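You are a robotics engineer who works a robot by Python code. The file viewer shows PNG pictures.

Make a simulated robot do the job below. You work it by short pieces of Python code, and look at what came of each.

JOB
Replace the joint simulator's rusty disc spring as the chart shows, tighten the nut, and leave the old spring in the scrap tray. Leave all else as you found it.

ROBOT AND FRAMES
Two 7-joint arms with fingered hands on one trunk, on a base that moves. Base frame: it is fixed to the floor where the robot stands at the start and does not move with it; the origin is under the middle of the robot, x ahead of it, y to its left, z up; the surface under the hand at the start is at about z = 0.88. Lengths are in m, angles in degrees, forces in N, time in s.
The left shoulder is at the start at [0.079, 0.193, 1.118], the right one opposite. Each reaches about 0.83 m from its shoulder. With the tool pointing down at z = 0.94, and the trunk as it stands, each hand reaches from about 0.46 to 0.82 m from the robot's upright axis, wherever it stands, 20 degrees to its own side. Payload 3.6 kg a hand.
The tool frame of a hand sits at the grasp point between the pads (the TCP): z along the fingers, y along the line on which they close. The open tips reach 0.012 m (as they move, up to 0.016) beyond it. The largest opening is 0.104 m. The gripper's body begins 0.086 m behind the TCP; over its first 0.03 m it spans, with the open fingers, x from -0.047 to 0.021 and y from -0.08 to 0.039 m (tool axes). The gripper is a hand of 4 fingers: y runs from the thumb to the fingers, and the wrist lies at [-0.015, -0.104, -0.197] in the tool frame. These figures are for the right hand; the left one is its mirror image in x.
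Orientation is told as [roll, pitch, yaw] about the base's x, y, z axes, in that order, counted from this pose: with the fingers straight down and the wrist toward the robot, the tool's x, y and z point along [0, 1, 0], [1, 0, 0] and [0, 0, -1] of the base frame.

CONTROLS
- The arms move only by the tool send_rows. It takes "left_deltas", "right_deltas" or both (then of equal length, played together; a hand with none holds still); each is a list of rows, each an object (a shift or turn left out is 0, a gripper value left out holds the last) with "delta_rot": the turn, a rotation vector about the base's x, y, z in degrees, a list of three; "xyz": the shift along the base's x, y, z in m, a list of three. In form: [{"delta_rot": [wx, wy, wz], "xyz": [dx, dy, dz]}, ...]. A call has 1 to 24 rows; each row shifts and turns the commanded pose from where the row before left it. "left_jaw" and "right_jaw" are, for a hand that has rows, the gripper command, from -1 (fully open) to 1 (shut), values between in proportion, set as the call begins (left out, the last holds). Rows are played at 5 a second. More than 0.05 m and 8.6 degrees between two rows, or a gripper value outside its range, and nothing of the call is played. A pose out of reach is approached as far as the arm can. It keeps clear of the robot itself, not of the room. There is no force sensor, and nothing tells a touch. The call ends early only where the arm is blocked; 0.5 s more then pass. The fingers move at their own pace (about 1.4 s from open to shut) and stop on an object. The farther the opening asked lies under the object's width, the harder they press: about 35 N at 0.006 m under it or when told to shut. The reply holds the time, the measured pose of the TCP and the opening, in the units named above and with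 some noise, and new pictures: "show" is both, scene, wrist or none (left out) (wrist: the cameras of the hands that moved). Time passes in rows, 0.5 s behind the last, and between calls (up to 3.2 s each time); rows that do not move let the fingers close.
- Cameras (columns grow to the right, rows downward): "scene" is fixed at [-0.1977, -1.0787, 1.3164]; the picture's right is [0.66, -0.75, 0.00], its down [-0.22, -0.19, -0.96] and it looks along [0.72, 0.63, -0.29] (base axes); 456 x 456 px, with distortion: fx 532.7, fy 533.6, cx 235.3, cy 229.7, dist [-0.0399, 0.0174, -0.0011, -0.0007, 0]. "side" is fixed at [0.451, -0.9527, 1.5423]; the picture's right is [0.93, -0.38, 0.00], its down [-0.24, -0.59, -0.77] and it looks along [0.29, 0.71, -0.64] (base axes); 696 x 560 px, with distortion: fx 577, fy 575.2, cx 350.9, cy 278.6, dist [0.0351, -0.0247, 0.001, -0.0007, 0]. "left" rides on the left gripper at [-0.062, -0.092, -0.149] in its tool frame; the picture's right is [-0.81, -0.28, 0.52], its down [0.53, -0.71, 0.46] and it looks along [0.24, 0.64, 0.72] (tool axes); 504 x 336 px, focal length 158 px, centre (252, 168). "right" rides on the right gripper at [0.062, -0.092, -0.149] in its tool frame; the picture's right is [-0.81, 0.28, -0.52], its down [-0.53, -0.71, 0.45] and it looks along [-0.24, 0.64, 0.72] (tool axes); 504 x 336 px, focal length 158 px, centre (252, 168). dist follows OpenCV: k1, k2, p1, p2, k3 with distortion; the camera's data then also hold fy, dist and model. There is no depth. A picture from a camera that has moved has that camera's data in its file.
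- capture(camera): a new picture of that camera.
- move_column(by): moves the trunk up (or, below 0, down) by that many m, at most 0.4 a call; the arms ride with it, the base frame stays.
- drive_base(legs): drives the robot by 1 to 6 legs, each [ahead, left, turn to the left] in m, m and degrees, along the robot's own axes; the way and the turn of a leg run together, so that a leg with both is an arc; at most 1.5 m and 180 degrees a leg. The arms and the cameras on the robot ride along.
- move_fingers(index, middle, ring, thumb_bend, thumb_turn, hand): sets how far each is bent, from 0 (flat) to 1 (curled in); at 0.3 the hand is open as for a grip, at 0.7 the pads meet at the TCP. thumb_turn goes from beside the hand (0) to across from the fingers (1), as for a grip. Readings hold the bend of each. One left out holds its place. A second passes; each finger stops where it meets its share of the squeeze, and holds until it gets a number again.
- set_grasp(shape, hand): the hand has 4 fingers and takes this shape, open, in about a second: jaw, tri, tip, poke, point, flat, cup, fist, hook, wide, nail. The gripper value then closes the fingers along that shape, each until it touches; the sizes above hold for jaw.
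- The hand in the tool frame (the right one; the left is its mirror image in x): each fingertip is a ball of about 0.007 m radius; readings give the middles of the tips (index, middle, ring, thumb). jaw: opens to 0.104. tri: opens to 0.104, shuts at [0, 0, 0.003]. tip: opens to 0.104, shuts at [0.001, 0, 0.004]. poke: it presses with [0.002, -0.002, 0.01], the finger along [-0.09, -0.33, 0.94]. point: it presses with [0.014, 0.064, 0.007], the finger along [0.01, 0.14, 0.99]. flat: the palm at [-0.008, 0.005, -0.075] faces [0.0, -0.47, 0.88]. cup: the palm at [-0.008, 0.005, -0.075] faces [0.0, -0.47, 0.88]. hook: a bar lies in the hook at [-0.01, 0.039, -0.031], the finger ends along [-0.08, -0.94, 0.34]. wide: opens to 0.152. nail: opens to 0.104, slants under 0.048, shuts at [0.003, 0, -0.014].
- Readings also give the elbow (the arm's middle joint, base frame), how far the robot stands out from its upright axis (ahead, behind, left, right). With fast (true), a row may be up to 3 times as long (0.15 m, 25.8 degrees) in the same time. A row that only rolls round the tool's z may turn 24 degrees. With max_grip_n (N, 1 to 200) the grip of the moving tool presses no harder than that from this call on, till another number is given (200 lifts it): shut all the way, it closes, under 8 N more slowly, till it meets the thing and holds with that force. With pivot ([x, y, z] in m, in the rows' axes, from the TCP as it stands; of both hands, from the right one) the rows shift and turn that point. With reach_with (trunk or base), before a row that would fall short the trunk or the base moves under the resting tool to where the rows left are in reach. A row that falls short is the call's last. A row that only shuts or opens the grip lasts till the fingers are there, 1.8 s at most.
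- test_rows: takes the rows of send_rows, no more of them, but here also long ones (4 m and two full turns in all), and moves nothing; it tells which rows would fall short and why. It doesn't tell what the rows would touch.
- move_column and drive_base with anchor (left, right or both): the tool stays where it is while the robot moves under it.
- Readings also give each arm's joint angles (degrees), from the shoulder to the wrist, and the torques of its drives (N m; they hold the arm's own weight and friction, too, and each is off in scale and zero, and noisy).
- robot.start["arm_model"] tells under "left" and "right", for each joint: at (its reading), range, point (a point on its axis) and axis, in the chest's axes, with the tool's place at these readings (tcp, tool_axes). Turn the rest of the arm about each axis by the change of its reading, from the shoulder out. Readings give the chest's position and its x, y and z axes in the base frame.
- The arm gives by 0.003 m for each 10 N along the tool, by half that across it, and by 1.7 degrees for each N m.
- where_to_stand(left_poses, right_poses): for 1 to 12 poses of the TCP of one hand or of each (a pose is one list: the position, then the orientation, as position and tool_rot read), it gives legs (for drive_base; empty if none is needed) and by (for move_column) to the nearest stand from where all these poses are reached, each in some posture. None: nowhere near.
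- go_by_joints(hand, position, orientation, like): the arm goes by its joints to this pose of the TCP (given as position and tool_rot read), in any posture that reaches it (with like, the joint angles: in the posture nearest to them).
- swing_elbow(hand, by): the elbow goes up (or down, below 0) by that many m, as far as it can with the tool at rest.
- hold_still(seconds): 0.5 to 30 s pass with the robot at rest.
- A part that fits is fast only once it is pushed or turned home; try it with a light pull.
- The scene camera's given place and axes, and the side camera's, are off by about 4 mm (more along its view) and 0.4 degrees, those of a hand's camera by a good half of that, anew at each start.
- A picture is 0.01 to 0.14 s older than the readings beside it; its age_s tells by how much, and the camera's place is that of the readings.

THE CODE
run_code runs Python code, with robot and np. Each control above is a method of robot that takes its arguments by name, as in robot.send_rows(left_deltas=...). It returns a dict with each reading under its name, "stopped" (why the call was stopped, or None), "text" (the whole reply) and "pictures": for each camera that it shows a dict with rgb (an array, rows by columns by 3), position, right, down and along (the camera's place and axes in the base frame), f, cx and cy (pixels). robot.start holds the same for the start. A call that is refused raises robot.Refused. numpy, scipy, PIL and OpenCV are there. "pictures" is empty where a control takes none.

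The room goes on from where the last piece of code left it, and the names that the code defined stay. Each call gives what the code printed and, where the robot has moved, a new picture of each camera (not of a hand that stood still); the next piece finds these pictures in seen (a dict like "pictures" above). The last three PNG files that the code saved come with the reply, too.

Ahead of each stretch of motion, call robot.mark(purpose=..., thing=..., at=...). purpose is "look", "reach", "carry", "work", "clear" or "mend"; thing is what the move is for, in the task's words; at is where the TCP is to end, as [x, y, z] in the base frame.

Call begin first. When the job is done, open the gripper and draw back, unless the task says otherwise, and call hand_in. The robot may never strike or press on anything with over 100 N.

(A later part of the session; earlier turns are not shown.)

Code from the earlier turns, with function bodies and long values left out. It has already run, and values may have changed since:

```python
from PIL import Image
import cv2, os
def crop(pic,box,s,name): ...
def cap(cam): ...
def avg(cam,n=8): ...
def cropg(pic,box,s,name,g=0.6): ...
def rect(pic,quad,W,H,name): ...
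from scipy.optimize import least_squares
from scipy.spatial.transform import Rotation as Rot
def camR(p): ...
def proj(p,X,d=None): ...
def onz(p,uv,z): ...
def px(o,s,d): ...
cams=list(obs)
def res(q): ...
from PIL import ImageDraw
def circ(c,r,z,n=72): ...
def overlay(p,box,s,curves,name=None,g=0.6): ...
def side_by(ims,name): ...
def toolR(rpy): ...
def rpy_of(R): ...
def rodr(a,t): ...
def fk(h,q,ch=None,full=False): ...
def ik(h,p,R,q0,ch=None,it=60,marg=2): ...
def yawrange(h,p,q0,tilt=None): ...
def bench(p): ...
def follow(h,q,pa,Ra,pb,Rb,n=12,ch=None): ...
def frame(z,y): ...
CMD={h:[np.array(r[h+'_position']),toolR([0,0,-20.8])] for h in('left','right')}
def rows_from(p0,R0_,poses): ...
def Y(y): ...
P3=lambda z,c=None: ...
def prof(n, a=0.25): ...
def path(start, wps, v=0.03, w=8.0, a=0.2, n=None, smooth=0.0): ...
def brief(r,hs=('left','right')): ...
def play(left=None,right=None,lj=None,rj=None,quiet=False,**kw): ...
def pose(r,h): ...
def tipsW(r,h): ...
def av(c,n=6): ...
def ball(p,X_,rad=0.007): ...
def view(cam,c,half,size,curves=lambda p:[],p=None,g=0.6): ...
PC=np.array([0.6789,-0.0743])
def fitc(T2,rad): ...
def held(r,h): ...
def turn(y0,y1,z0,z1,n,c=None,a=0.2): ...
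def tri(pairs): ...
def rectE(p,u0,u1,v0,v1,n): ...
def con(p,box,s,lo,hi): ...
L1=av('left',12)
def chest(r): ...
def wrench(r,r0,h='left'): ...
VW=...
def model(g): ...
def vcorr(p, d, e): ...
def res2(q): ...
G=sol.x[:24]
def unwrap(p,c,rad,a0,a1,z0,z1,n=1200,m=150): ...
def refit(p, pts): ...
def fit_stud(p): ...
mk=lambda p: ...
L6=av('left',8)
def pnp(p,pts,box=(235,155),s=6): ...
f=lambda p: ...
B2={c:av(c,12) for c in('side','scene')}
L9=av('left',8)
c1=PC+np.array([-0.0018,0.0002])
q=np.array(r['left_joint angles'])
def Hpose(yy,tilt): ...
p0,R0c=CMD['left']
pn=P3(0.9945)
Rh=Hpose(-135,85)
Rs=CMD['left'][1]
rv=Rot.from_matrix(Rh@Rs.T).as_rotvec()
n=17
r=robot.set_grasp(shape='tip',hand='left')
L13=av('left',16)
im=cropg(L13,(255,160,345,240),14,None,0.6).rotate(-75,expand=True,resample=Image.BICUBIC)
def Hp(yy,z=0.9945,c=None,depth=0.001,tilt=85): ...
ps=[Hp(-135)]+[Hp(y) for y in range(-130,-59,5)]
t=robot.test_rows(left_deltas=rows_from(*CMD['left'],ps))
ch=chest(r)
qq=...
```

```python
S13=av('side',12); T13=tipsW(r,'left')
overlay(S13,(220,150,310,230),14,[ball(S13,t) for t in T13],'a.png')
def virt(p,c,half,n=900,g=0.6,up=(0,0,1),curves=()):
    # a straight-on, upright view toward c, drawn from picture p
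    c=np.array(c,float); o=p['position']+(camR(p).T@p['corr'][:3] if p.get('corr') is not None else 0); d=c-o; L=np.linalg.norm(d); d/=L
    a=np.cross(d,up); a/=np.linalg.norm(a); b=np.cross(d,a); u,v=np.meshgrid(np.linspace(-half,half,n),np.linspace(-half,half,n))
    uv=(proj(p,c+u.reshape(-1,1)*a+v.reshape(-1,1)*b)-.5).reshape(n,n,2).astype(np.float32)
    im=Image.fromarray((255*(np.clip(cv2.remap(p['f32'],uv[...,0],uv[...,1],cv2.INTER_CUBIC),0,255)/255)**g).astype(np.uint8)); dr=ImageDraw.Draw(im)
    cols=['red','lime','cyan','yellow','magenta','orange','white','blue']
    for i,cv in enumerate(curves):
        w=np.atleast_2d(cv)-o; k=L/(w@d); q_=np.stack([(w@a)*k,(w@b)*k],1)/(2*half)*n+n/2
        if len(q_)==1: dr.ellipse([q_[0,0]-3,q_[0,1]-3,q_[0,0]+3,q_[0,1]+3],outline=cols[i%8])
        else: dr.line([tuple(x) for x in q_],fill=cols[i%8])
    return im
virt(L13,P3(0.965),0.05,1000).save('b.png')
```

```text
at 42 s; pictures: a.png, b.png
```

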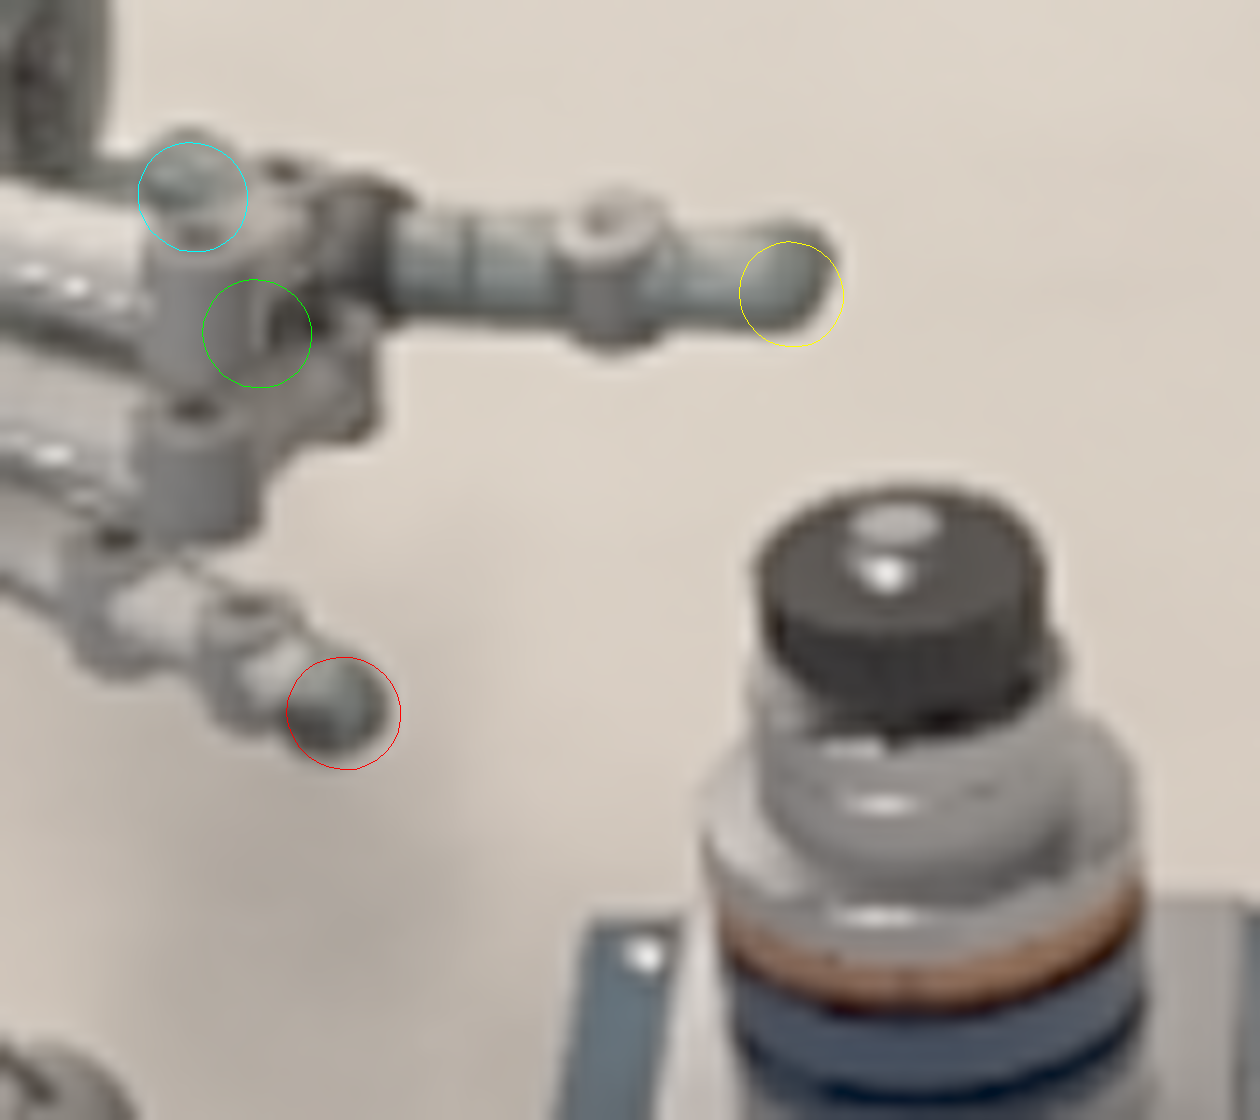

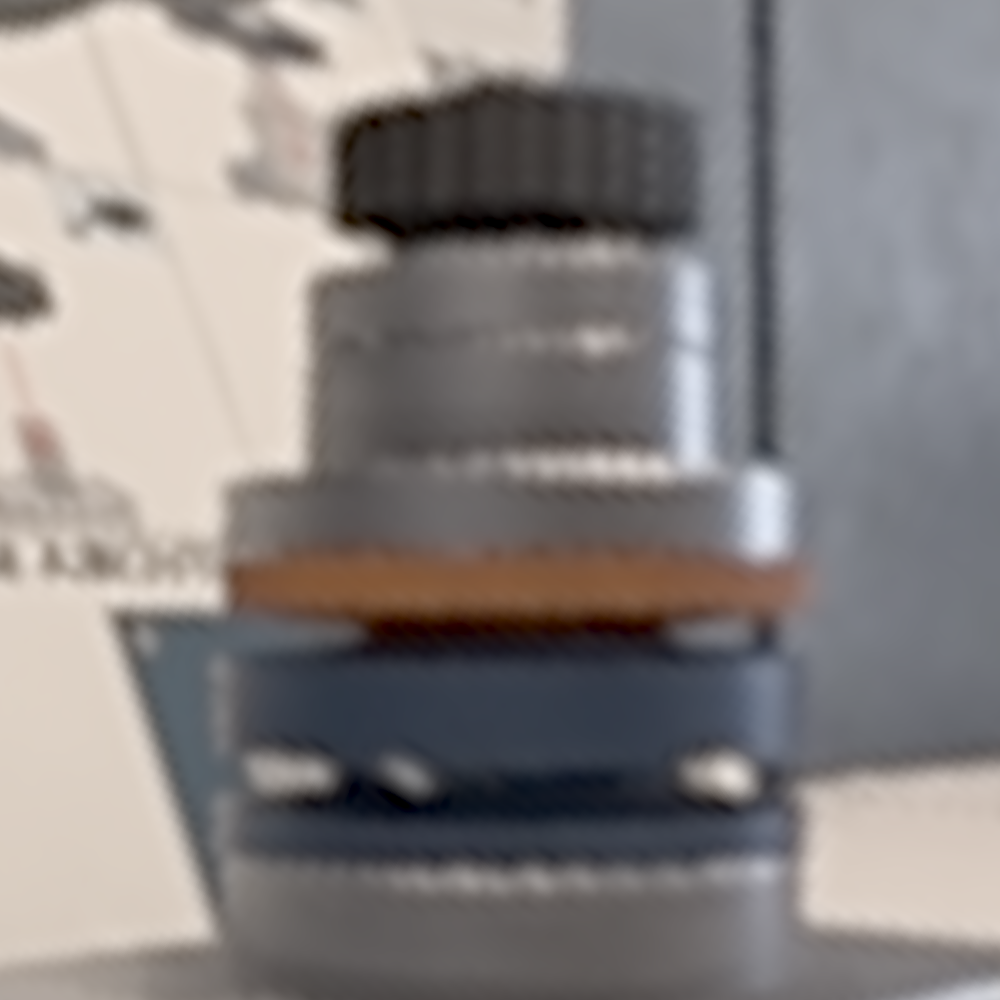

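```python
def tw(pos,rot,t): return toolR(rot)@np.array(t)+np.array(pos)
VW.append((L13,'left',px((225,110),6,dict(mcFR=(486,68),mcFL=(1098,383),mcBL=(1178,942),bFR=(470,225),bFL=(703,448),bBL=(822,745),tFL=(1205,333),tBL=(1247,918),tFR=(522,44)))))
# known fingertip points: (picture, camera, world point, pixel)
KP=[(S13,'side',T13[3],(220+785/14,150+275/14)),(S13,'side',T13[0],(220+337/14,150+708/14)),
(L13,'left',T13[3],(225+305/6,110+895/6)),(L13,'left',T13[0],(225+112/6,110+332/6)),
(L1,'left',tw([0.6798,-0.0747,1.0],[0.2,0,40.1],[-0.01,0.0372,0.0037]),(225+235/8,165+70/8)),
(L6,'left',tw([0.6795,-0.075,0.9958],[0.2,0.1,-83.3],[-0.0061,0.0509,0.0042]),(225+190/8,150+132/8)),
(L9,'left',tw([0.6797,-0.0752,0.9947],[0.1,0.1,-83.2],[-0.0059,0.0328,0.0038]),(225+222/8,150+222/8))]
T8=[tw([0.6789,-0.0797,0.9973],[0.3,-0.5,-83.3],t) for t in([-0.0061,0.0509,0.0042],[0.0126,0.0157,0.0079],[-0.0192,0.0113,-0.0065])]
for T_,d in zip(T8,[(-3,-26),(-7,-22),(-15,-12)]): KP.append((B2['scene'],'scene',T_,proj(B2['scene'],T_)[0]+np.array(d)/18.))
KP.append((B2['side'],'side',T8[2],proj(B2['side'],T8[2])[0]+np.array([-11,1])/13.))
model0=model
def model(g):
    Xm=model0(g[:24])
    for k in('FL','FR','BL','BR'): Xm['t'+k]=np.r_[Xm['mc'+k][:2],g[24]]
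    return Xm
def res3(q):
    Xm=model(q[:25]); Dd=dict(zip(cams,q[25:49].reshape(4,6))); Ee=q[49:].reshape(-1,6); r_=[]
    for i,(p,c,o) in enumerate(VW):
        ks=list(o); d=vcorr(p,Dd[c],Ee[i]) if c in('left','right') else Dd[c]
        r_+=list(((proj(p,[Xm[k] for k in ks],d)-np.array([o[k] for k in ks]))/0.45).ravel()); r_+=list(Ee[i,:3]/0.0006)+list(Ee[i,3:]/0.1)
    for p,c,Xw,uv in KP: r_+=list((proj(p,Xw,Dd[c])[0]-np.array(uv))/(0.8 if c=='left' else 0.5))
    for c in cams:
        s=1 if c in('side','scene') else .55; r_+=list(Dd[c][:3]/(0.003*s))+list(Dd[c][3:]/(0.35*s))
    return np.array(r_)
sol=least_squares(res3,np.r_[G[:24],0.88,np.zeros(24+6*len(VW))],x_scale='jac',loss='soft_l1'); G=sol.x[:25]; print(G,np.sqrt(np.mean(sol.fun**2)))
D=dict(zip(cams,sol.x[25:49].reshape(4,6))); print(D); Ee=sol.x[49:].reshape(-1,6); print(Ee[:,:3]*1000); X=model(G)
for i,(p,c,o) in enumerate(VW): p['corr']=vcorr(p,D[c],Ee[i]) if c in('left','right') else D[c]
for p,c,Xw,uv in KP: print(c,(proj(p,Xw,D[c])[0]-np.array(uv)).round(2))
C=G[:2]
virt(L13,P3(0.965,C),0.05,1000,curves=[circ(C,.018,1.001),circ(C,.018,.9895),circ(C,.02,.986),circ(C,.028,.965),circ(C,.028,.957),circ(C,.028,.9525),circ(C,.028,.9475),circ(C,.028,.9385)]).save('b.png')
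```

```text
[ 0.6784 -0.0748 -0.3733  0.1184  0.1686  0.8909  0.0985  0.1477  0.8935  1.007   0.5909 -0.2976  0.0781  0.0978  0.8837  0.0579  0.0781  0.8851  0.5914
 -0.2981  0.9022  0.0782  0.0976  0.9172  0.8807] 0.6798202431090397
{'side': array([-0.0005, -0.0009,  0.0009,  0.1398,  0.054 , -0.2202]), 'left': array([-0.0002, -0.0013,  0.0065, -0.1111,  0.0797, -0.028 ]), 'right': array([ 0.0008,  0.0011, -0.0013,  0.0665, -0.0394,  0.1885]), 'scene': array([-0.0001, -0.0002,  0.0011,  0.089 ,  0.048 ,  0.1989])}
[[ 0.      0.      0.    ]
 [-0.1124 -0.1968 -0.1246]
 [ 0.0943  0.1207 -0.1401]
 [-0.      0.     -0.    ]
 [-0.6142 -0.0722 -0.1744]
 [-0.1477  0.3531  0.2465]
 [-0.1716 -0.1455  0.5985]
 [ 0.2569 -0.2526  0.6461]
 [-0.1464 -0.3256 -0.495 ]]
side [0.09 0.66]
side [ 0.13 -0.34]
left [1.12 0.56]
left [0.58 1.18]
left [ 0.85 -0.66]
left [0.23 1.04]
left [-0.68 -0.3 ]
scene [-0.07  0.57]
scene [0.15 0.37]
scene [ 0.58 -0.17]
side [ 0.44 -0.84]
at 42 s; pictures: b.png
```

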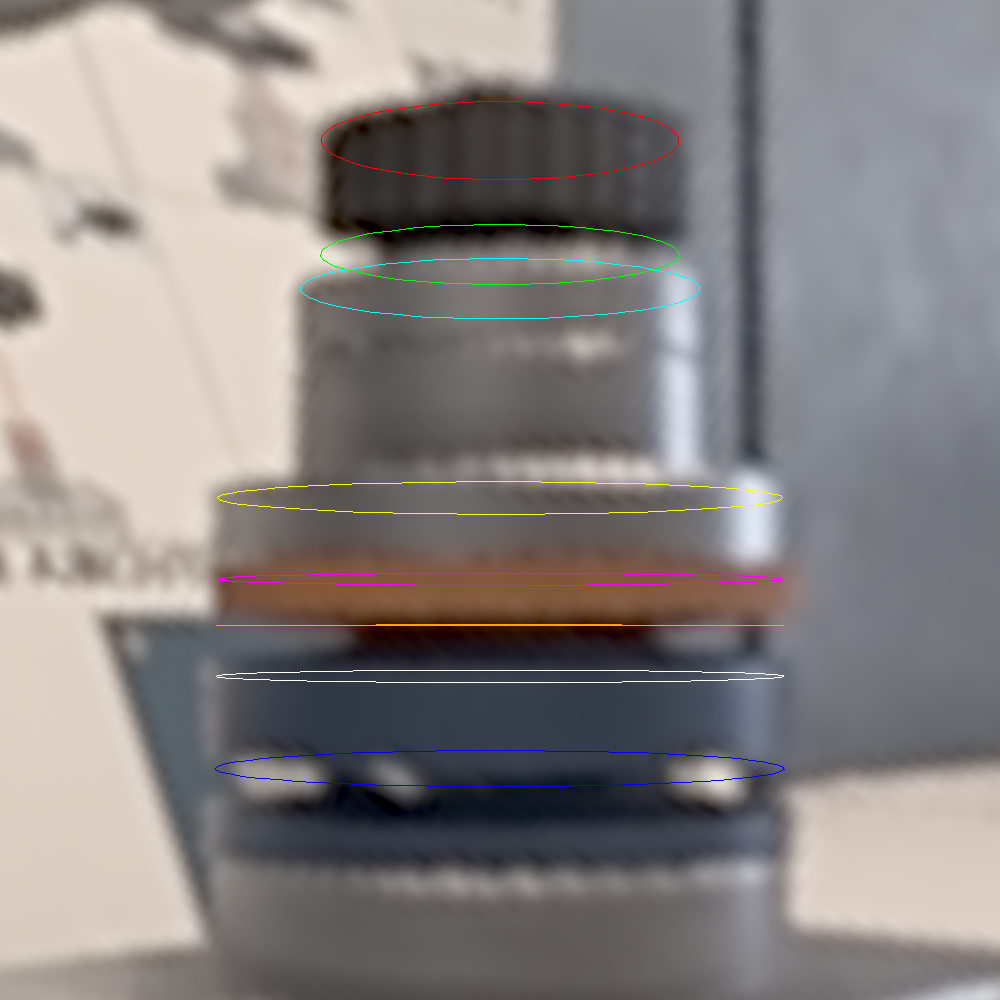

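```python
PC=np.array([0.6787,-0.0749])
ps=path(CMD['left'],[Hp(-146,0.996)],v=0.012,w=4)
t=robot.test_rows(left_deltas=rows_from(*CMD['left'],ps+[Hp(y,0.996) for y in range(-140,-99,5)])); print(t['text'])
r=play(left=ps,lj=-0.1); r_free=r
L14=av('left',8)
r=play(left=[CMD['left']],lj=1); wrench(r,r_free)
L15=av('left',8)
side_by([virt(L14,P3(0.995),0.04,600),view('side',P3(1.0),.06,700)],'a.png')
virt(L15,P3(0.995),0.04,600).save('b.png')
```

```text
every row is in reach
left fingertips at the last pose, as now bent (base frame): [[0.671, -0.132, 0.997], [0.634, -0.064, 1.01], [0.626, -0.059, 1.027], [0.69, -0.018, 0.997]]
t 44.0 stopped None
left [0.6772, -0.0745, 0.9965] [85.1, 0.0, -145.9] w 0.0558 err mm [-0.9 -0.4  0.4]
  tips [[-0.0005, 0.0361, 0.004], [0.0093, -0.0038, -0.0473], [0.0253, -0.007, -0.0548], [-0.0002, -0.0377, 0.003]] bend [0.48, 0.93, 0.95, 0.5, 1.0]
  q [69.2, 57.9, -36.7, 102.8, 139.7, -43.9, -157.6] tau [12.63, 5.48, 9.04, 2.93, 0.85, 0.43, 0.06]
t 45.5 stopped None
left [0.678, -0.0766, 0.9985] [85.2, -0.1, -145.8] w 0.033 err mm [-0.1 -2.5  2.4]
  tips [[-0.0024, 0.0212, 0.0045], [0.0091, -0.0042, -0.0497], [0.0253, -0.0069, -0.0585], [-0.0006, -0.0243, 0.0038]] bend [0.59, 0.95, 0.97, 0.56, 1.0]
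  q [69.3, 57.8, -36.7, 102.8, 139.7, -43.9, -157.5] tau [10.96, 5.27, 7.15, 1.78, 0.48, -0.1, 0.07]
force on world [ 4.1 -0.9 -4.7] moment [-0.27  0.01 -1.18]
at 46 s; pictures: scene, left, side, a.png, b.png
```

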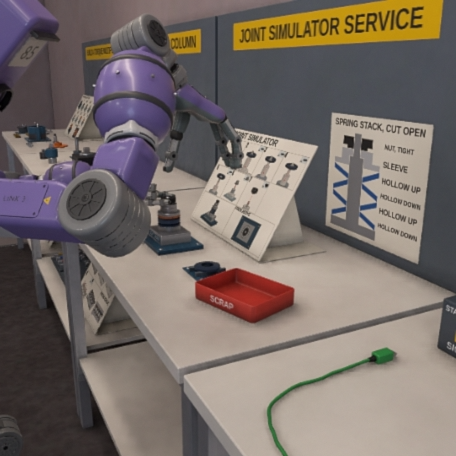

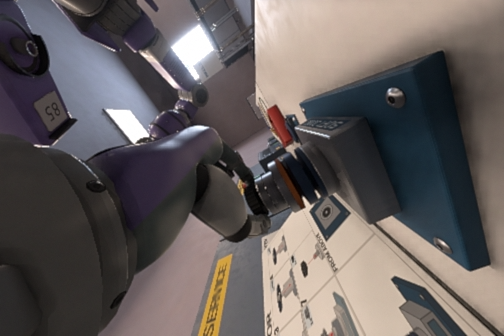

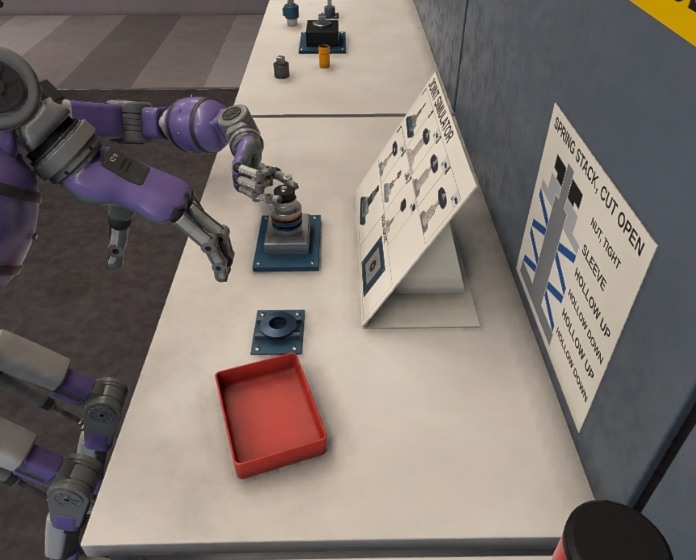

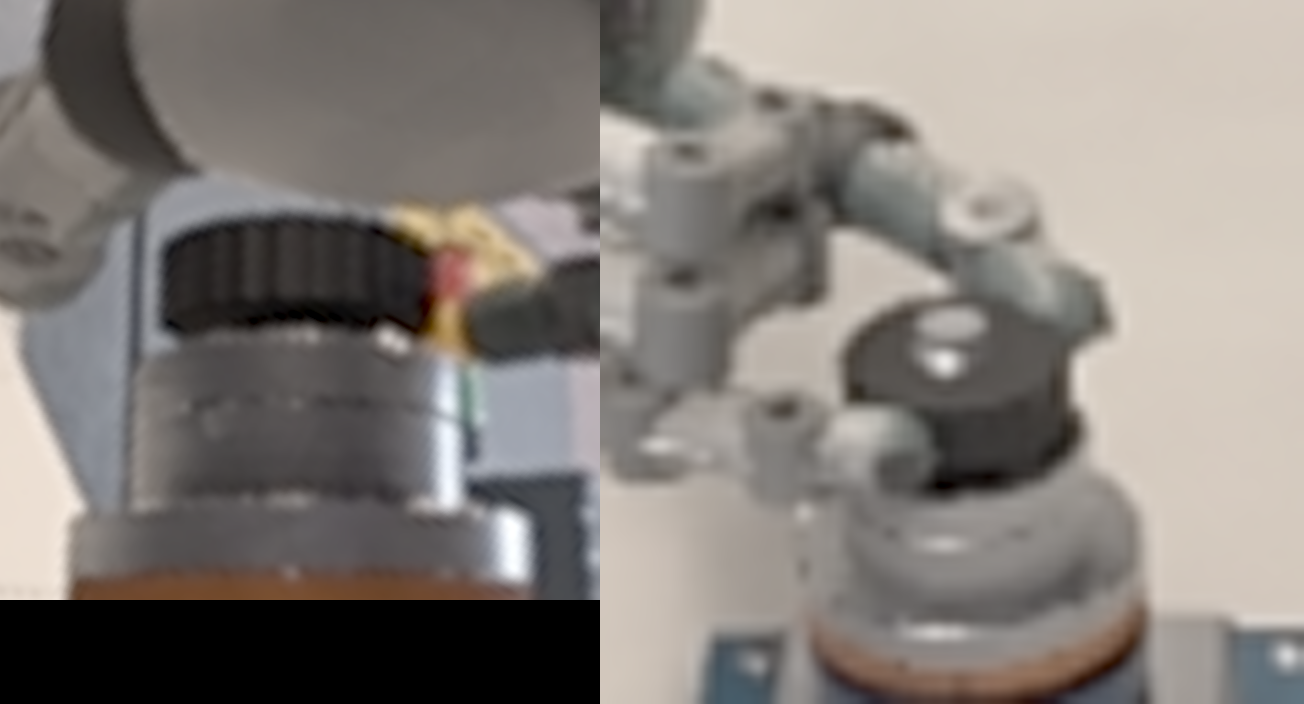

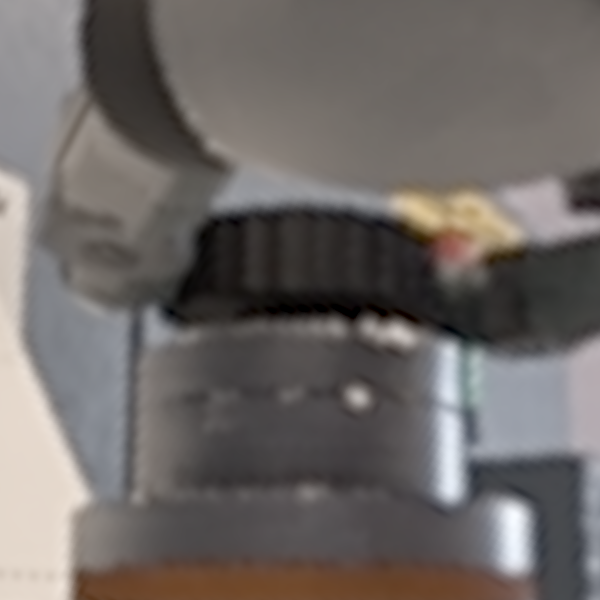

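```python
robot.mark(purpose='work',thing='nut: break loose',at=[*PC,0.996])
def hturn(y0,y1,n,z=0.996,z1=None,**k): 
    z1=z if z1 is None else z1
    return [Hp(y0+(y1-y0)*t,z+(z1-z)*t,**k) for t in prof(n,0.25)]
r=play(left=hturn(-146,-136,4))
L16=av('left',8)
def ribs(p,a0,a1,c=None,z=(0.988,1.004)):
    return unwrap(p,G[:2] if c is None else c,.018,a0,a1,z[0],z[1])
U=[ribs(p,90,250) for p in(L13,L14,L15,L16)]
Image.fromarray(np.clip((np.vstack(U)-0)*8,0,255).astype(np.uint8)).save('a.png')
side_by([virt(L16,P3(0.995),0.04,600),view('side',P3(1.0),.06,700)],'b.png')
```

```text
t 46.7 stopped None
left [0.6772, -0.0755, 0.9973] [84.9, 0.0, -136.5] w 0.0265 err mm [-0.8 -1.3  1.2]
  tips [[-0.0001, 0.0207, 0.0027], [0.0083, -0.0028, -0.0572], [0.025, -0.005, -0.0654], [0.0, -0.0235, 0.0027]] bend [0.6, 1.0, 1.0, 0.58, 1.0]
  q [65.2, 60.7, -36.0, 111.7, 131.0, -29.4, -148.6] tau [10.79, 6.4, 9.33, 1.38, 0.46, 0.81, 0.02]
at 47 s; pictures: scene, left, side, a.png, b.png
```

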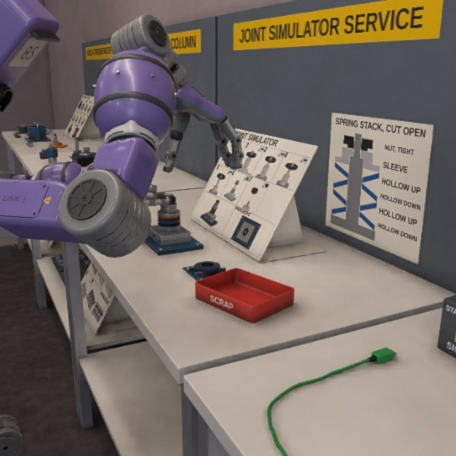

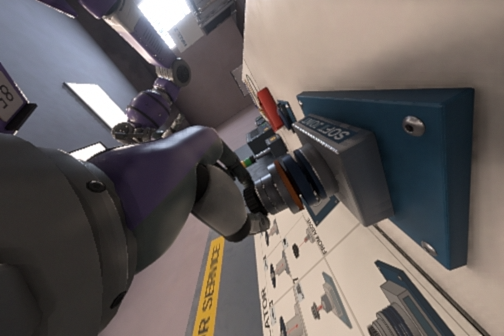

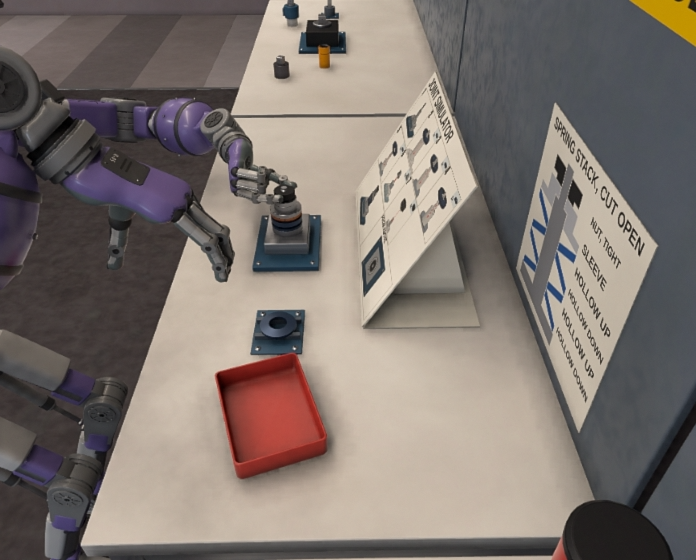

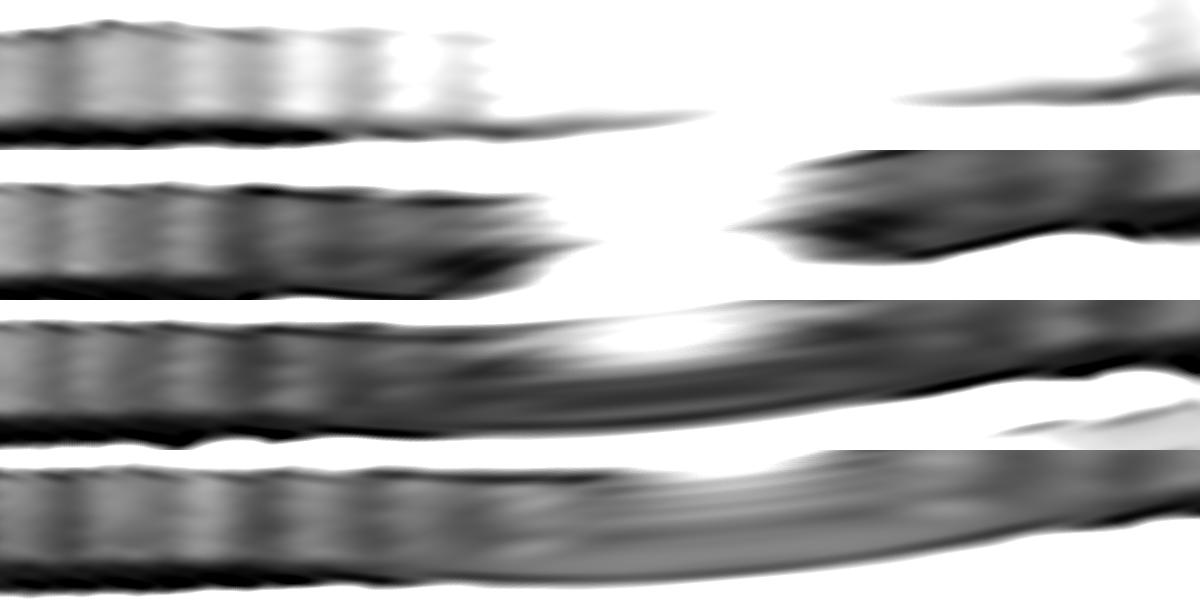

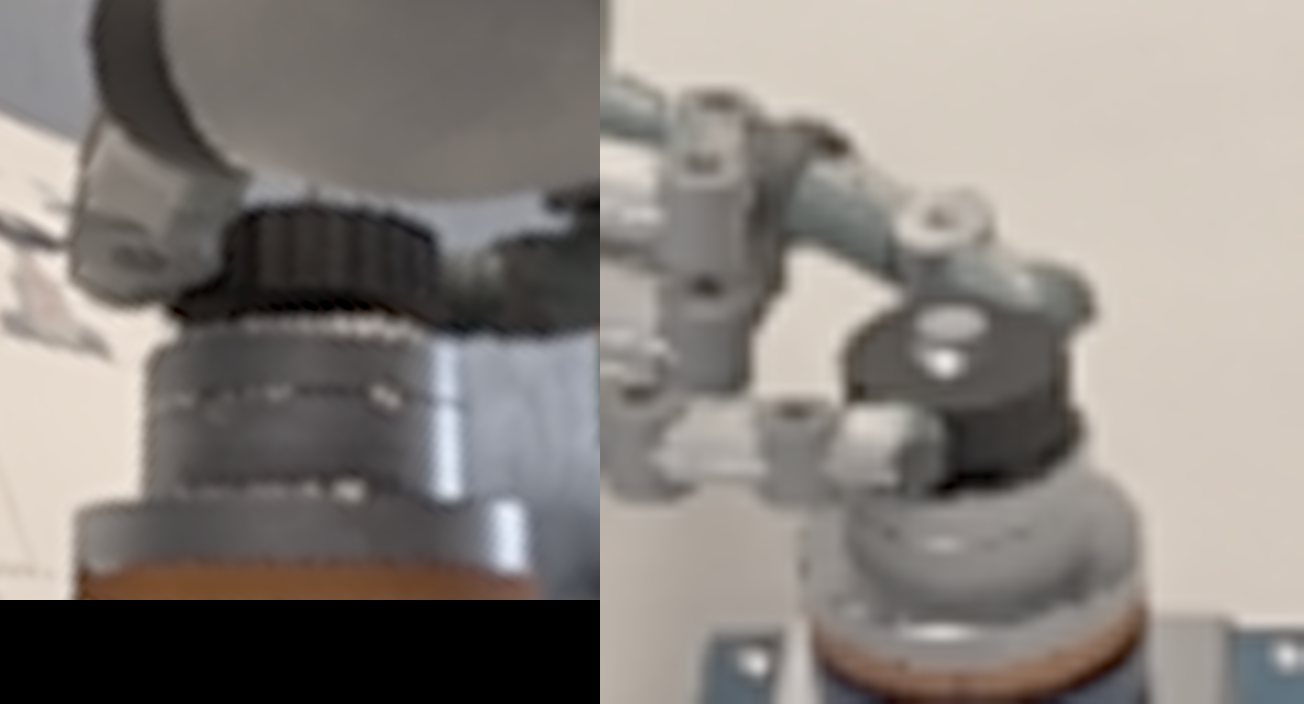

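```python
RR=[]
for i in range(4):
    r=robot.hold_still(seconds=0.5); RR.append(r); print(r['left_position'],r['left_tool_rot'],r['left_joint torques'],r['left_fingertips'][0],r['left_fingertips'][3],r['left_bend'])
print(np.mean([x['left_joint torques'] for x in RR],0),np.std([x['left_joint torques'] for x in RR],0))
pp,RR_,pts,axs=fk('left',r['left_joint angles'],chest(r),True); J=np.vstack([np.cross(axs,pp-pts).T,axs.T]); print(J.T.round(3))
print(r['text'])
```

```text
[0.6772, -0.0754, 0.9973] [84.9, 0.0, -136.6] [11.11, 5.71, 9.65, 0.73, 0.4, 0.74, 0.0] [-0.0001, 0.0207, 0.0027] [0.0, -0.0235, 0.0027] [0.6, 1.0, 1.0, 0.58, 1.0]
[0.6772, -0.0754, 0.9973] [84.9, 0.0, -136.6] [11.25, 6.23, 9.53, 1.07, 0.37, 0.74, -0.06] [-0.0001, 0.0207, 0.0027] [0.0, -0.0235, 0.0027] [0.6, 1.0, 1.0, 0.58, 1.0]
[0.6772, -0.0754, 0.9973] [84.9, 0.0, -136.6] [11.13, 6.27, 9.68, 0.7, 0.41, 0.77, 0.03] [-0.0001, 0.0207, 0.0027] [0.0, -0.0235, 0.0027] [0.6, 1.0, 1.0, 0.58, 1.0]
[0.6772, -0.0754, 0.9973] [84.9, 0.0, -136.6] [10.88, 6.43, 9.62, 1.13, 0.41, 0.72, 0.02] [-0.0001, 0.0207, 0.0027] [0.0, -0.0235, 0.0027] [0.6, 1.0, 1.0, 0.58, 1.0]
[11.0925  6.16    9.62    0.9075  0.3975  0.7425 -0.0025] [0.1339 0.2704 0.0561 0.194  0.0164 0.0179 0.0349]
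[[ 0.112 -0.043  0.488 -0.356 -0.934 -0.   ]
 [ 0.165  0.333 -0.053  0.778 -0.297  0.553]
 [ 0.182  0.109  0.443 -0.564 -0.719  0.408]
 [-0.404 -0.212  0.181 -0.232 -0.336 -0.913]
 [-0.063 -0.027  0.064 -0.528  0.832 -0.171]
 [ 0.191  0.036  0.106 -0.464 -0.114  0.879]
 [-0.017  0.001 -0.034 -0.109  0.992  0.07 ]]
clock: 48.7
left_position: [0.6772, -0.0754, 0.9973]
left_tool_rot: [84.9, 0.0, -136.6]
left_width: 0.0265
left_shape: tip
left_bend: [0.6, 1.0, 1.0, 0.58, 1.0]
left_fingertips: [[-0.0001, 0.0207, 0.0027], [0.0083, -0.0028, -0.0572], [0.025, -0.005, -0.0654], [0.0, -0.0235, 0.0027]]
left_joint angles: [65.2, 60.7, -35.9, 111.7, 131.0, -29.5, -148.7]
left_joint torques: [10.88, 6.43, 9.62, 1.13, 0.41, 0.72, 0.02]
left_elbow: [0.444, 0.3648, 0.9941]
right_position: [0.456, -0.4192, 1.1528]
right_tool_rot: [0.0, -0.1, -20.7]
right_width: 0.1035
right_shape: jaw
right_bend: [0.3, 0.3, 0.3, 0.3, 0.97]
right_fingertips: [[0.006, 0.0578, 0.0032], [-0.0112, 0.0585, 0.0043], [-0.0276, 0.0592, -0.0004], [0.0005, -0.0593, 0.0025]]
right_joint angles: [117.8, 55.4, -35.4, 110.8, -105.3, 114.7, -138.7]
right_joint torques: [10.32, 0.31, 5.04, -1.89, -0.25, -0.7, 0.2]
right_elbow: [0.1999, -0.4989, 1.1334]
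trunk travel left (down, up): [-0.35, 0.186]
robot x, y, heading: [0.102, 0.0048, -20.9]
stands out: [0.592, 0.273, 0.534, 0.519]
chest position: [0.1609, -0.0164, 1.1279]
chest axes: [[0.7959, -0.3032, -0.5241], [0.3561, 0.9345, 0.0002], [0.4896, -0.1868, 0.8517]]
at 49 s; pictures: scene, side
```

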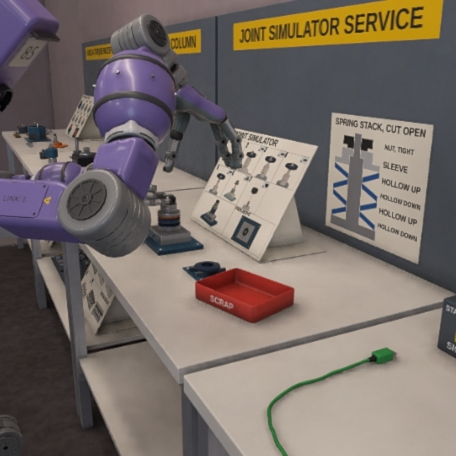

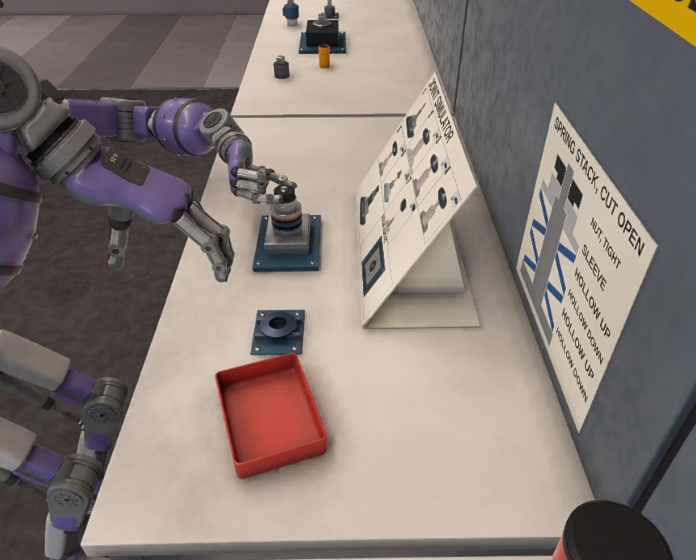

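```python
r=play(left=hturn(-136,-124,4))
L17=av('left',8)
U=[ribs(p,50,210) for p in(L13,L15,L16,L17)]
Image.fromarray(np.clip((np.vstack(U)-0)*7,0,255).astype(np.uint8)).save('a.png')
side_by([virt(L17,P3(0.995),0.04,600),view('side',P3(1.0),.06,700)],'b.png')
```

```text
t 49.9 stopped None
left [0.6819, -0.0791, 0.9972] [85.3, 0.2, -124.2] w 0.0267 err mm [ 4.  -4.8  1.1]
  tips [[-0.0004, 0.0199, 0.0032], [0.0083, -0.0028, -0.0572], [0.025, -0.005, -0.0654], [0.0, -0.0231, 0.0031]] bend [0.6, 1.0, 1.0, 0.57, 1.0]
  q [86.9, 69.3, -67.2, 121.0, 105.8, -1.6, -118.2] tau [9.26, 2.83, 8.46, 5.37, 0.09, 0.31, 0.19]
at 50 s; pictures: scene, left, side, a.png, b.png
```

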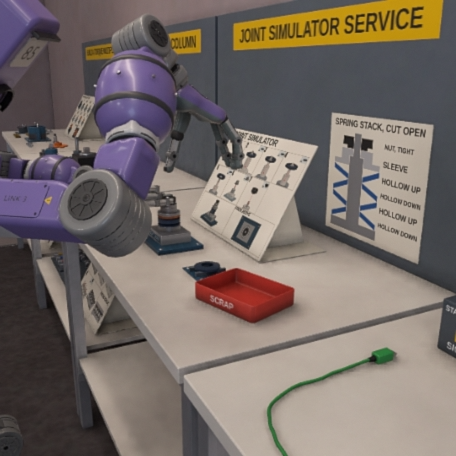

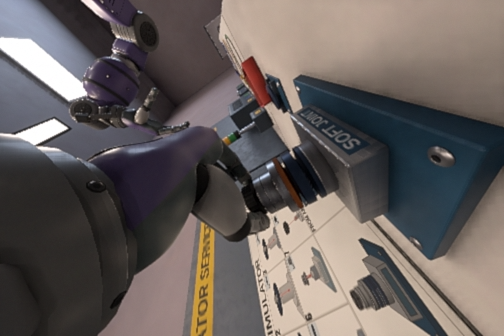

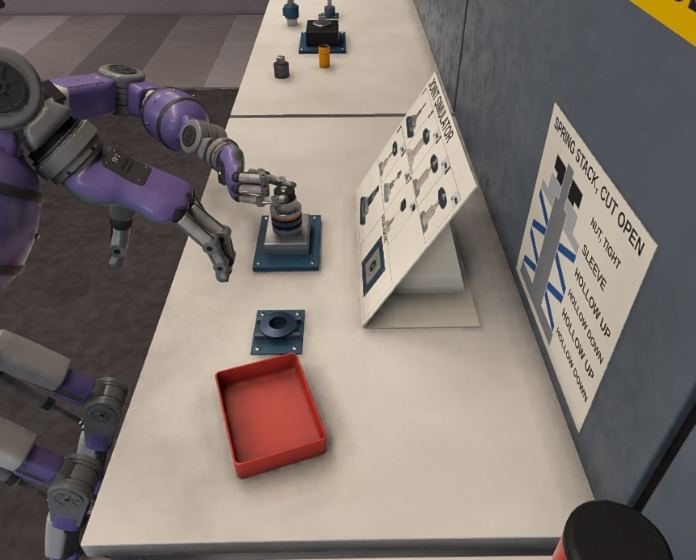

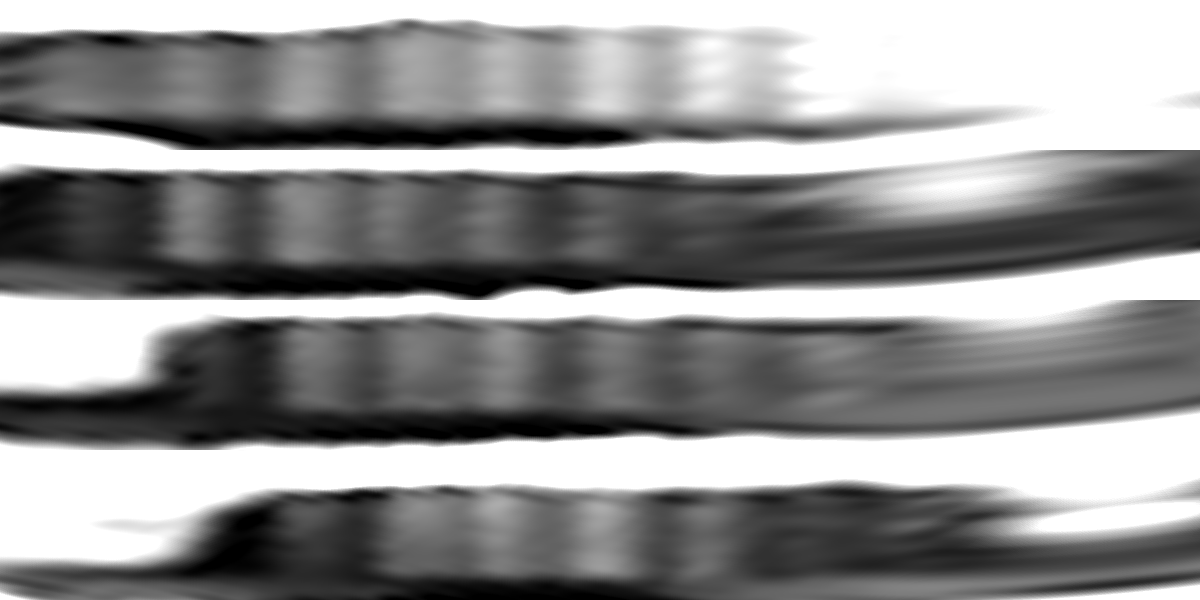

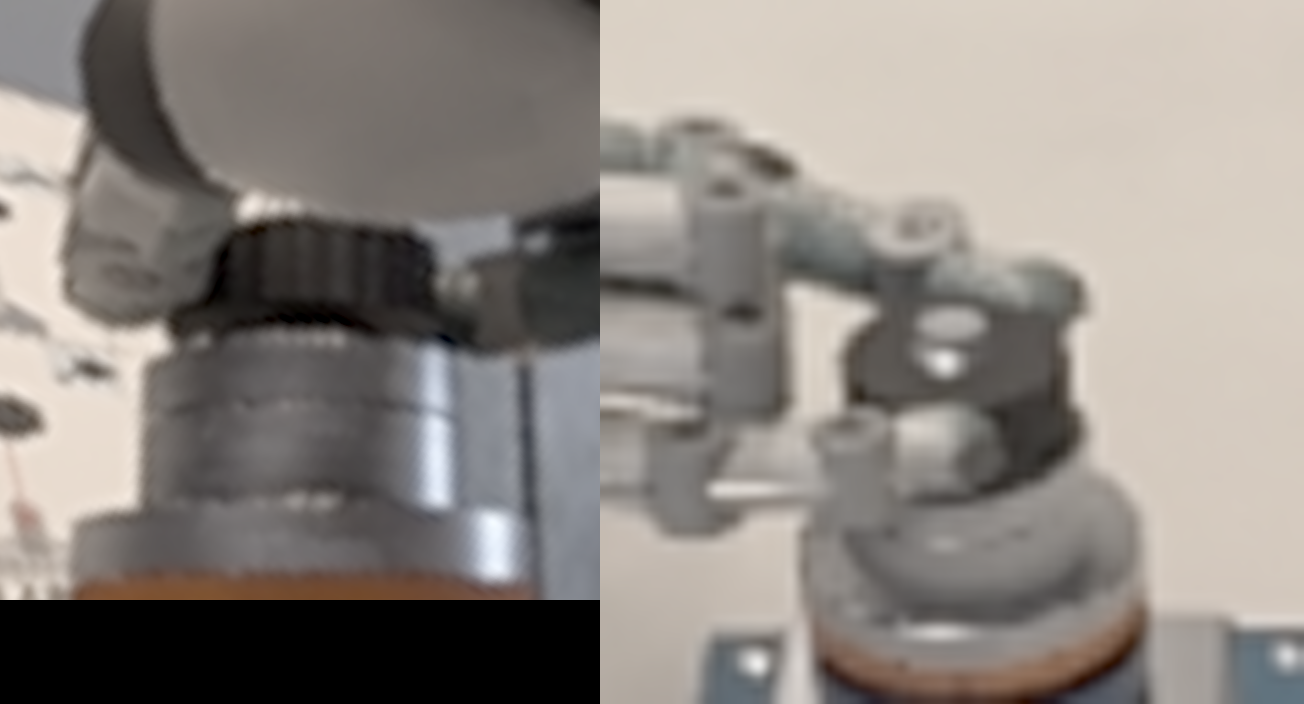

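```python
robot.mark(purpose='mend',thing='nut: pinch drawn off centre, take it again',at=[*PC,0.996])
ps=[CMD['left']]*2+hturn(-124,-160,8,depth=0.003)
t=robot.test_rows(left_deltas=rows_from(*CMD['left'],ps)); print(t['text'])
r=play(left=ps,lj=-0.1)
def reads(n=3):
    RR=[robot.hold_still(seconds=0.5) for i in range(n)]; r=dict(RR[-1])
    for h in('left','right'): r[h+'_joint torques']=np.mean([x[h+'_joint torques'] for x in RR],0).round(3)
    return r
r_free=r
r=play(left=[CMD['left']],lj=1)
r=reads(2); brief(r,['left']); r_grip=r
L18=av('left',8)
side_by([virt(L18,P3(0.995),0.04,600),view('side',P3(1.0),.06,700)],'b.png')
pp,RR_,pts,axs=fk('left',r['left_joint angles'],chest(r),True); J=np.vstack([np.cross(axs,pp-pts).T,axs.T]); print(J.T.round(3))
```

```text
every row is in reach
left fingertips at the last pose, as now bent (base frame): [[0.66, -0.082, 0.997], [0.661, -0.018, 1.011], [0.661, -0.012, 1.028], [0.701, -0.068, 0.997]]
t 53.2 stopped None
left [0.6787, -0.0748, 0.9968] [85.3, 0.1, -159.9] w 0.0593 err mm [ 1.  -2.7  0.5]
  tips [[-0.0003, 0.0357, 0.004], [0.0089, -0.0042, -0.0465], [0.0248, -0.0063, -0.0557], [-0.0002, -0.0369, 0.0032]] bend [0.48, 0.93, 0.95, 0.46, 1.0]
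  q [70.7, 45.1, -25.5, 87.7, 133.5, -71.6, -156.8] tau [13.11, 4.02, 7.54, 3.04, 1.06, 0.39, 0.06]
t 55.1 stopped None
left [0.6803, -0.0744, 0.9964] [85.3, -0.1, -159.8] w 0.0275 err mm [ 2.6 -2.3  0.1]
  tips [[-0.0003, 0.0229, 0.0038], [0.0092, -0.0034, -0.0517], [0.0244, -0.0072, -0.0603], [-0.0009, -0.022, 0.0031]] bend [0.57, 0.96, 0.98, 0.58, 1.0]
  q [70.8, 45.1, -25.6, 87.6, 133.4, -71.5, -156.7] tau [13.77, 4.13, 6.78, 3.94, 1.4, -0.13, 0.09]
t 56.1 stopped None
left [0.6804, -0.0744, 0.9963] [85.3, -0.1, -159.8] w 0.0268 err mm [ 2.7 -2.3  0. ]
  tips [[-0.0003, 0.0229, 0.0038], [0.0087, -0.002, -0.0571], [0.0251, -0.0057, -0.0645], [-0.0009, -0.022, 0.0031]] bend [0.57, 1.0, 1.0, 0.58, 1.0]
  q [70.8, 45.1, -25.6, 87.5, 133.4, -71.5, -156.7] tau [13.545  4.075  7.175  5.035  1.485 -0.085  0.065]
[[ 0.112 -0.043  0.489 -0.356 -0.934  0.   ]
 [ 0.179  0.362 -0.048  0.725 -0.276  0.631]
 [ 0.187  0.158  0.374 -0.669 -0.503  0.548]
 [-0.31  -0.151  0.188 -0.163 -0.619 -0.768]
 [-0.086 -0.014  0.183 -0.754  0.58  -0.308]
 [ 0.204 -0.039  0.078 -0.35   0.041  0.936]
 [-0.015  0.007 -0.034  0.288  0.956  0.066]]
at 56 s; pictures: scene, left, side, b.png
```

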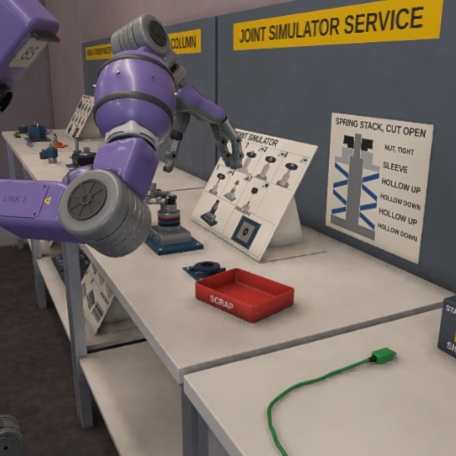

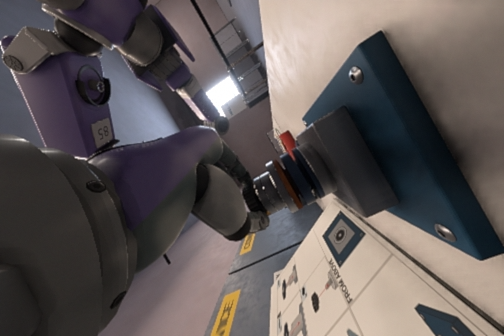

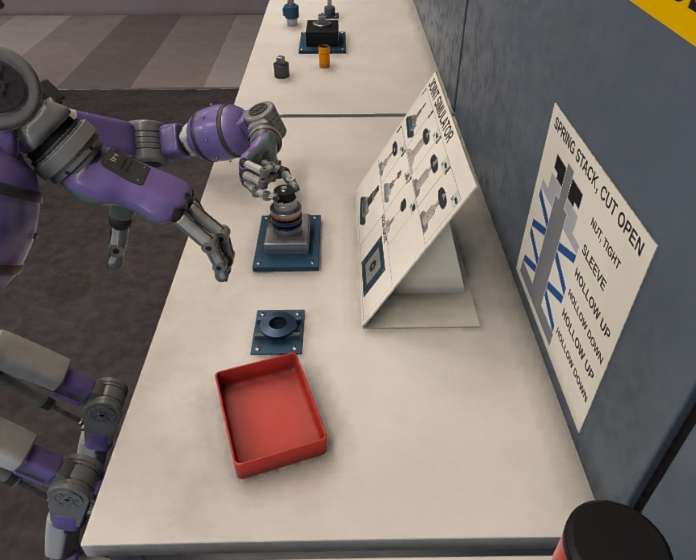

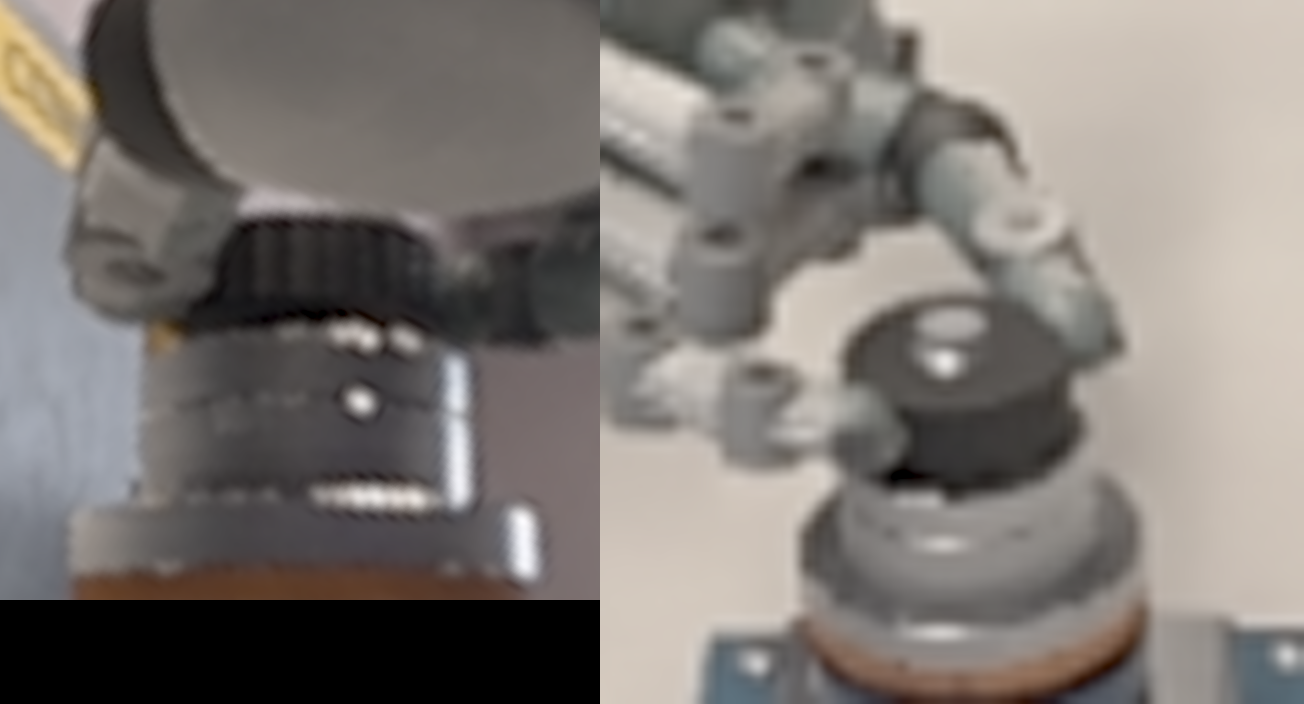

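```python
def wr(r,r0,h='left'):
    q=r[h+'_joint angles']; pp,RR,pts,axs=fk(h,q,chest(r),True)
    J=np.vstack([np.cross(axs,pp-pts).T,axs.T]); dt=np.array(r[h+'_joint torques'])-np.array(r0[h+'_joint torques'])
    sg=np.array([.5,.5,.4,.3,.1,.06,.03]); Aa=np.vstack([J.T/sg[:,None],np.diag([1/30,1/30,1/30,1/.15,1/.15,1/2])]); w=np.linalg.lstsq(Aa,np.r_[dt/sg,np.zeros(6)],rcond=None)[0]
    sd=np.sqrt(np.diag(np.linalg.inv(Aa.T@Aa))); print('dtau',dt.round(2),'F',w[:3].round(1),'M',w[3:].round(2),'sd Mz',sd[5].round(2)); return w
wr(r_grip,r_free)
robot.mark(purpose='work',thing='nut: break loose',at=[*PC,0.996])
ps=[Hp(-160+7*t,0.996,depth=0.003+0.002*t) for t in prof(3,.3)]
r=play(left=ps); r=reads(1); brief(r,['left']); wr(r,r_free); wr(r,r_grip); r_a=r
L19=av('left',8)
U=[ribs(p,30,190) for p in(L13,L18,L19)]
Image.fromarray(np.clip((np.vstack(U)-0)*7,0,255).astype(np.uint8)).save('a.png')
side_by([virt(L19,P3(0.995),0.04,600),view('side',P3(1.0),.06,700)],'b.png')
```

```text
dtau [ 0.44  0.06 -0.37  2.    0.43 -0.48  0.01] F [-7.4  0.6  1.6] M [ 0.07 -0.15  1.02] sd Mz 0.47
t 57.1 stopped None
left [0.6796, -0.0755, 0.9958] [85.1, -0.1, -153.1] w 0.0272 err mm [ 3.2 -5.  -0.6]
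  tips [[-0.0001, 0.0218, 0.0032], [0.0087, -0.002, -0.0571], [0.0251, -0.0057, -0.0645], [0.0003, -0.023, 0.0022]] bend [0.58, 1.0, 1.0, 0.58, 1.0]
  q [66.1, 47.6, -23.8, 95.1, 131.0, -61.9, -153.3] tau [12.74, 6.37, 9.03, 4.64, 1.65, -0.29, 0.1]
t 57.6 stopped None
left [0.6796, -0.0755, 0.9958] [85.1, -0.1, -153.0] w 0.0272 err mm [ 3.2 -5.  -0.6]
  tips [[-0.0001, 0.0218, 0.0032], [0.0087, -0.002, -0.0571], [0.0251, -0.0057, -0.0645], [0.0003, -0.023, 0.0022]] bend [0.58, 1.0, 1.0, 0.58, 1.0]
  q [66.1, 47.6, -23.8, 95.2, 130.9, -61.8, -153.2] tau [12.63  6.01  8.31  4.32  1.63 -0.3   0.08]
dtau [-0.48  1.99  0.77  1.28  0.57 -0.69  0.02] F [-8.4  7.5  1.9] M [-0.06 -0.14  1.01] sd Mz 0.44
dtau [-0.91  1.93  1.14 -0.71  0.14 -0.21  0.02] F [-1.5  6.8  0.3] M [-0.13 -0.02  0.14] sd Mz 0.44
at 58 s; pictures: scene, left, side, a.png, b.png
```

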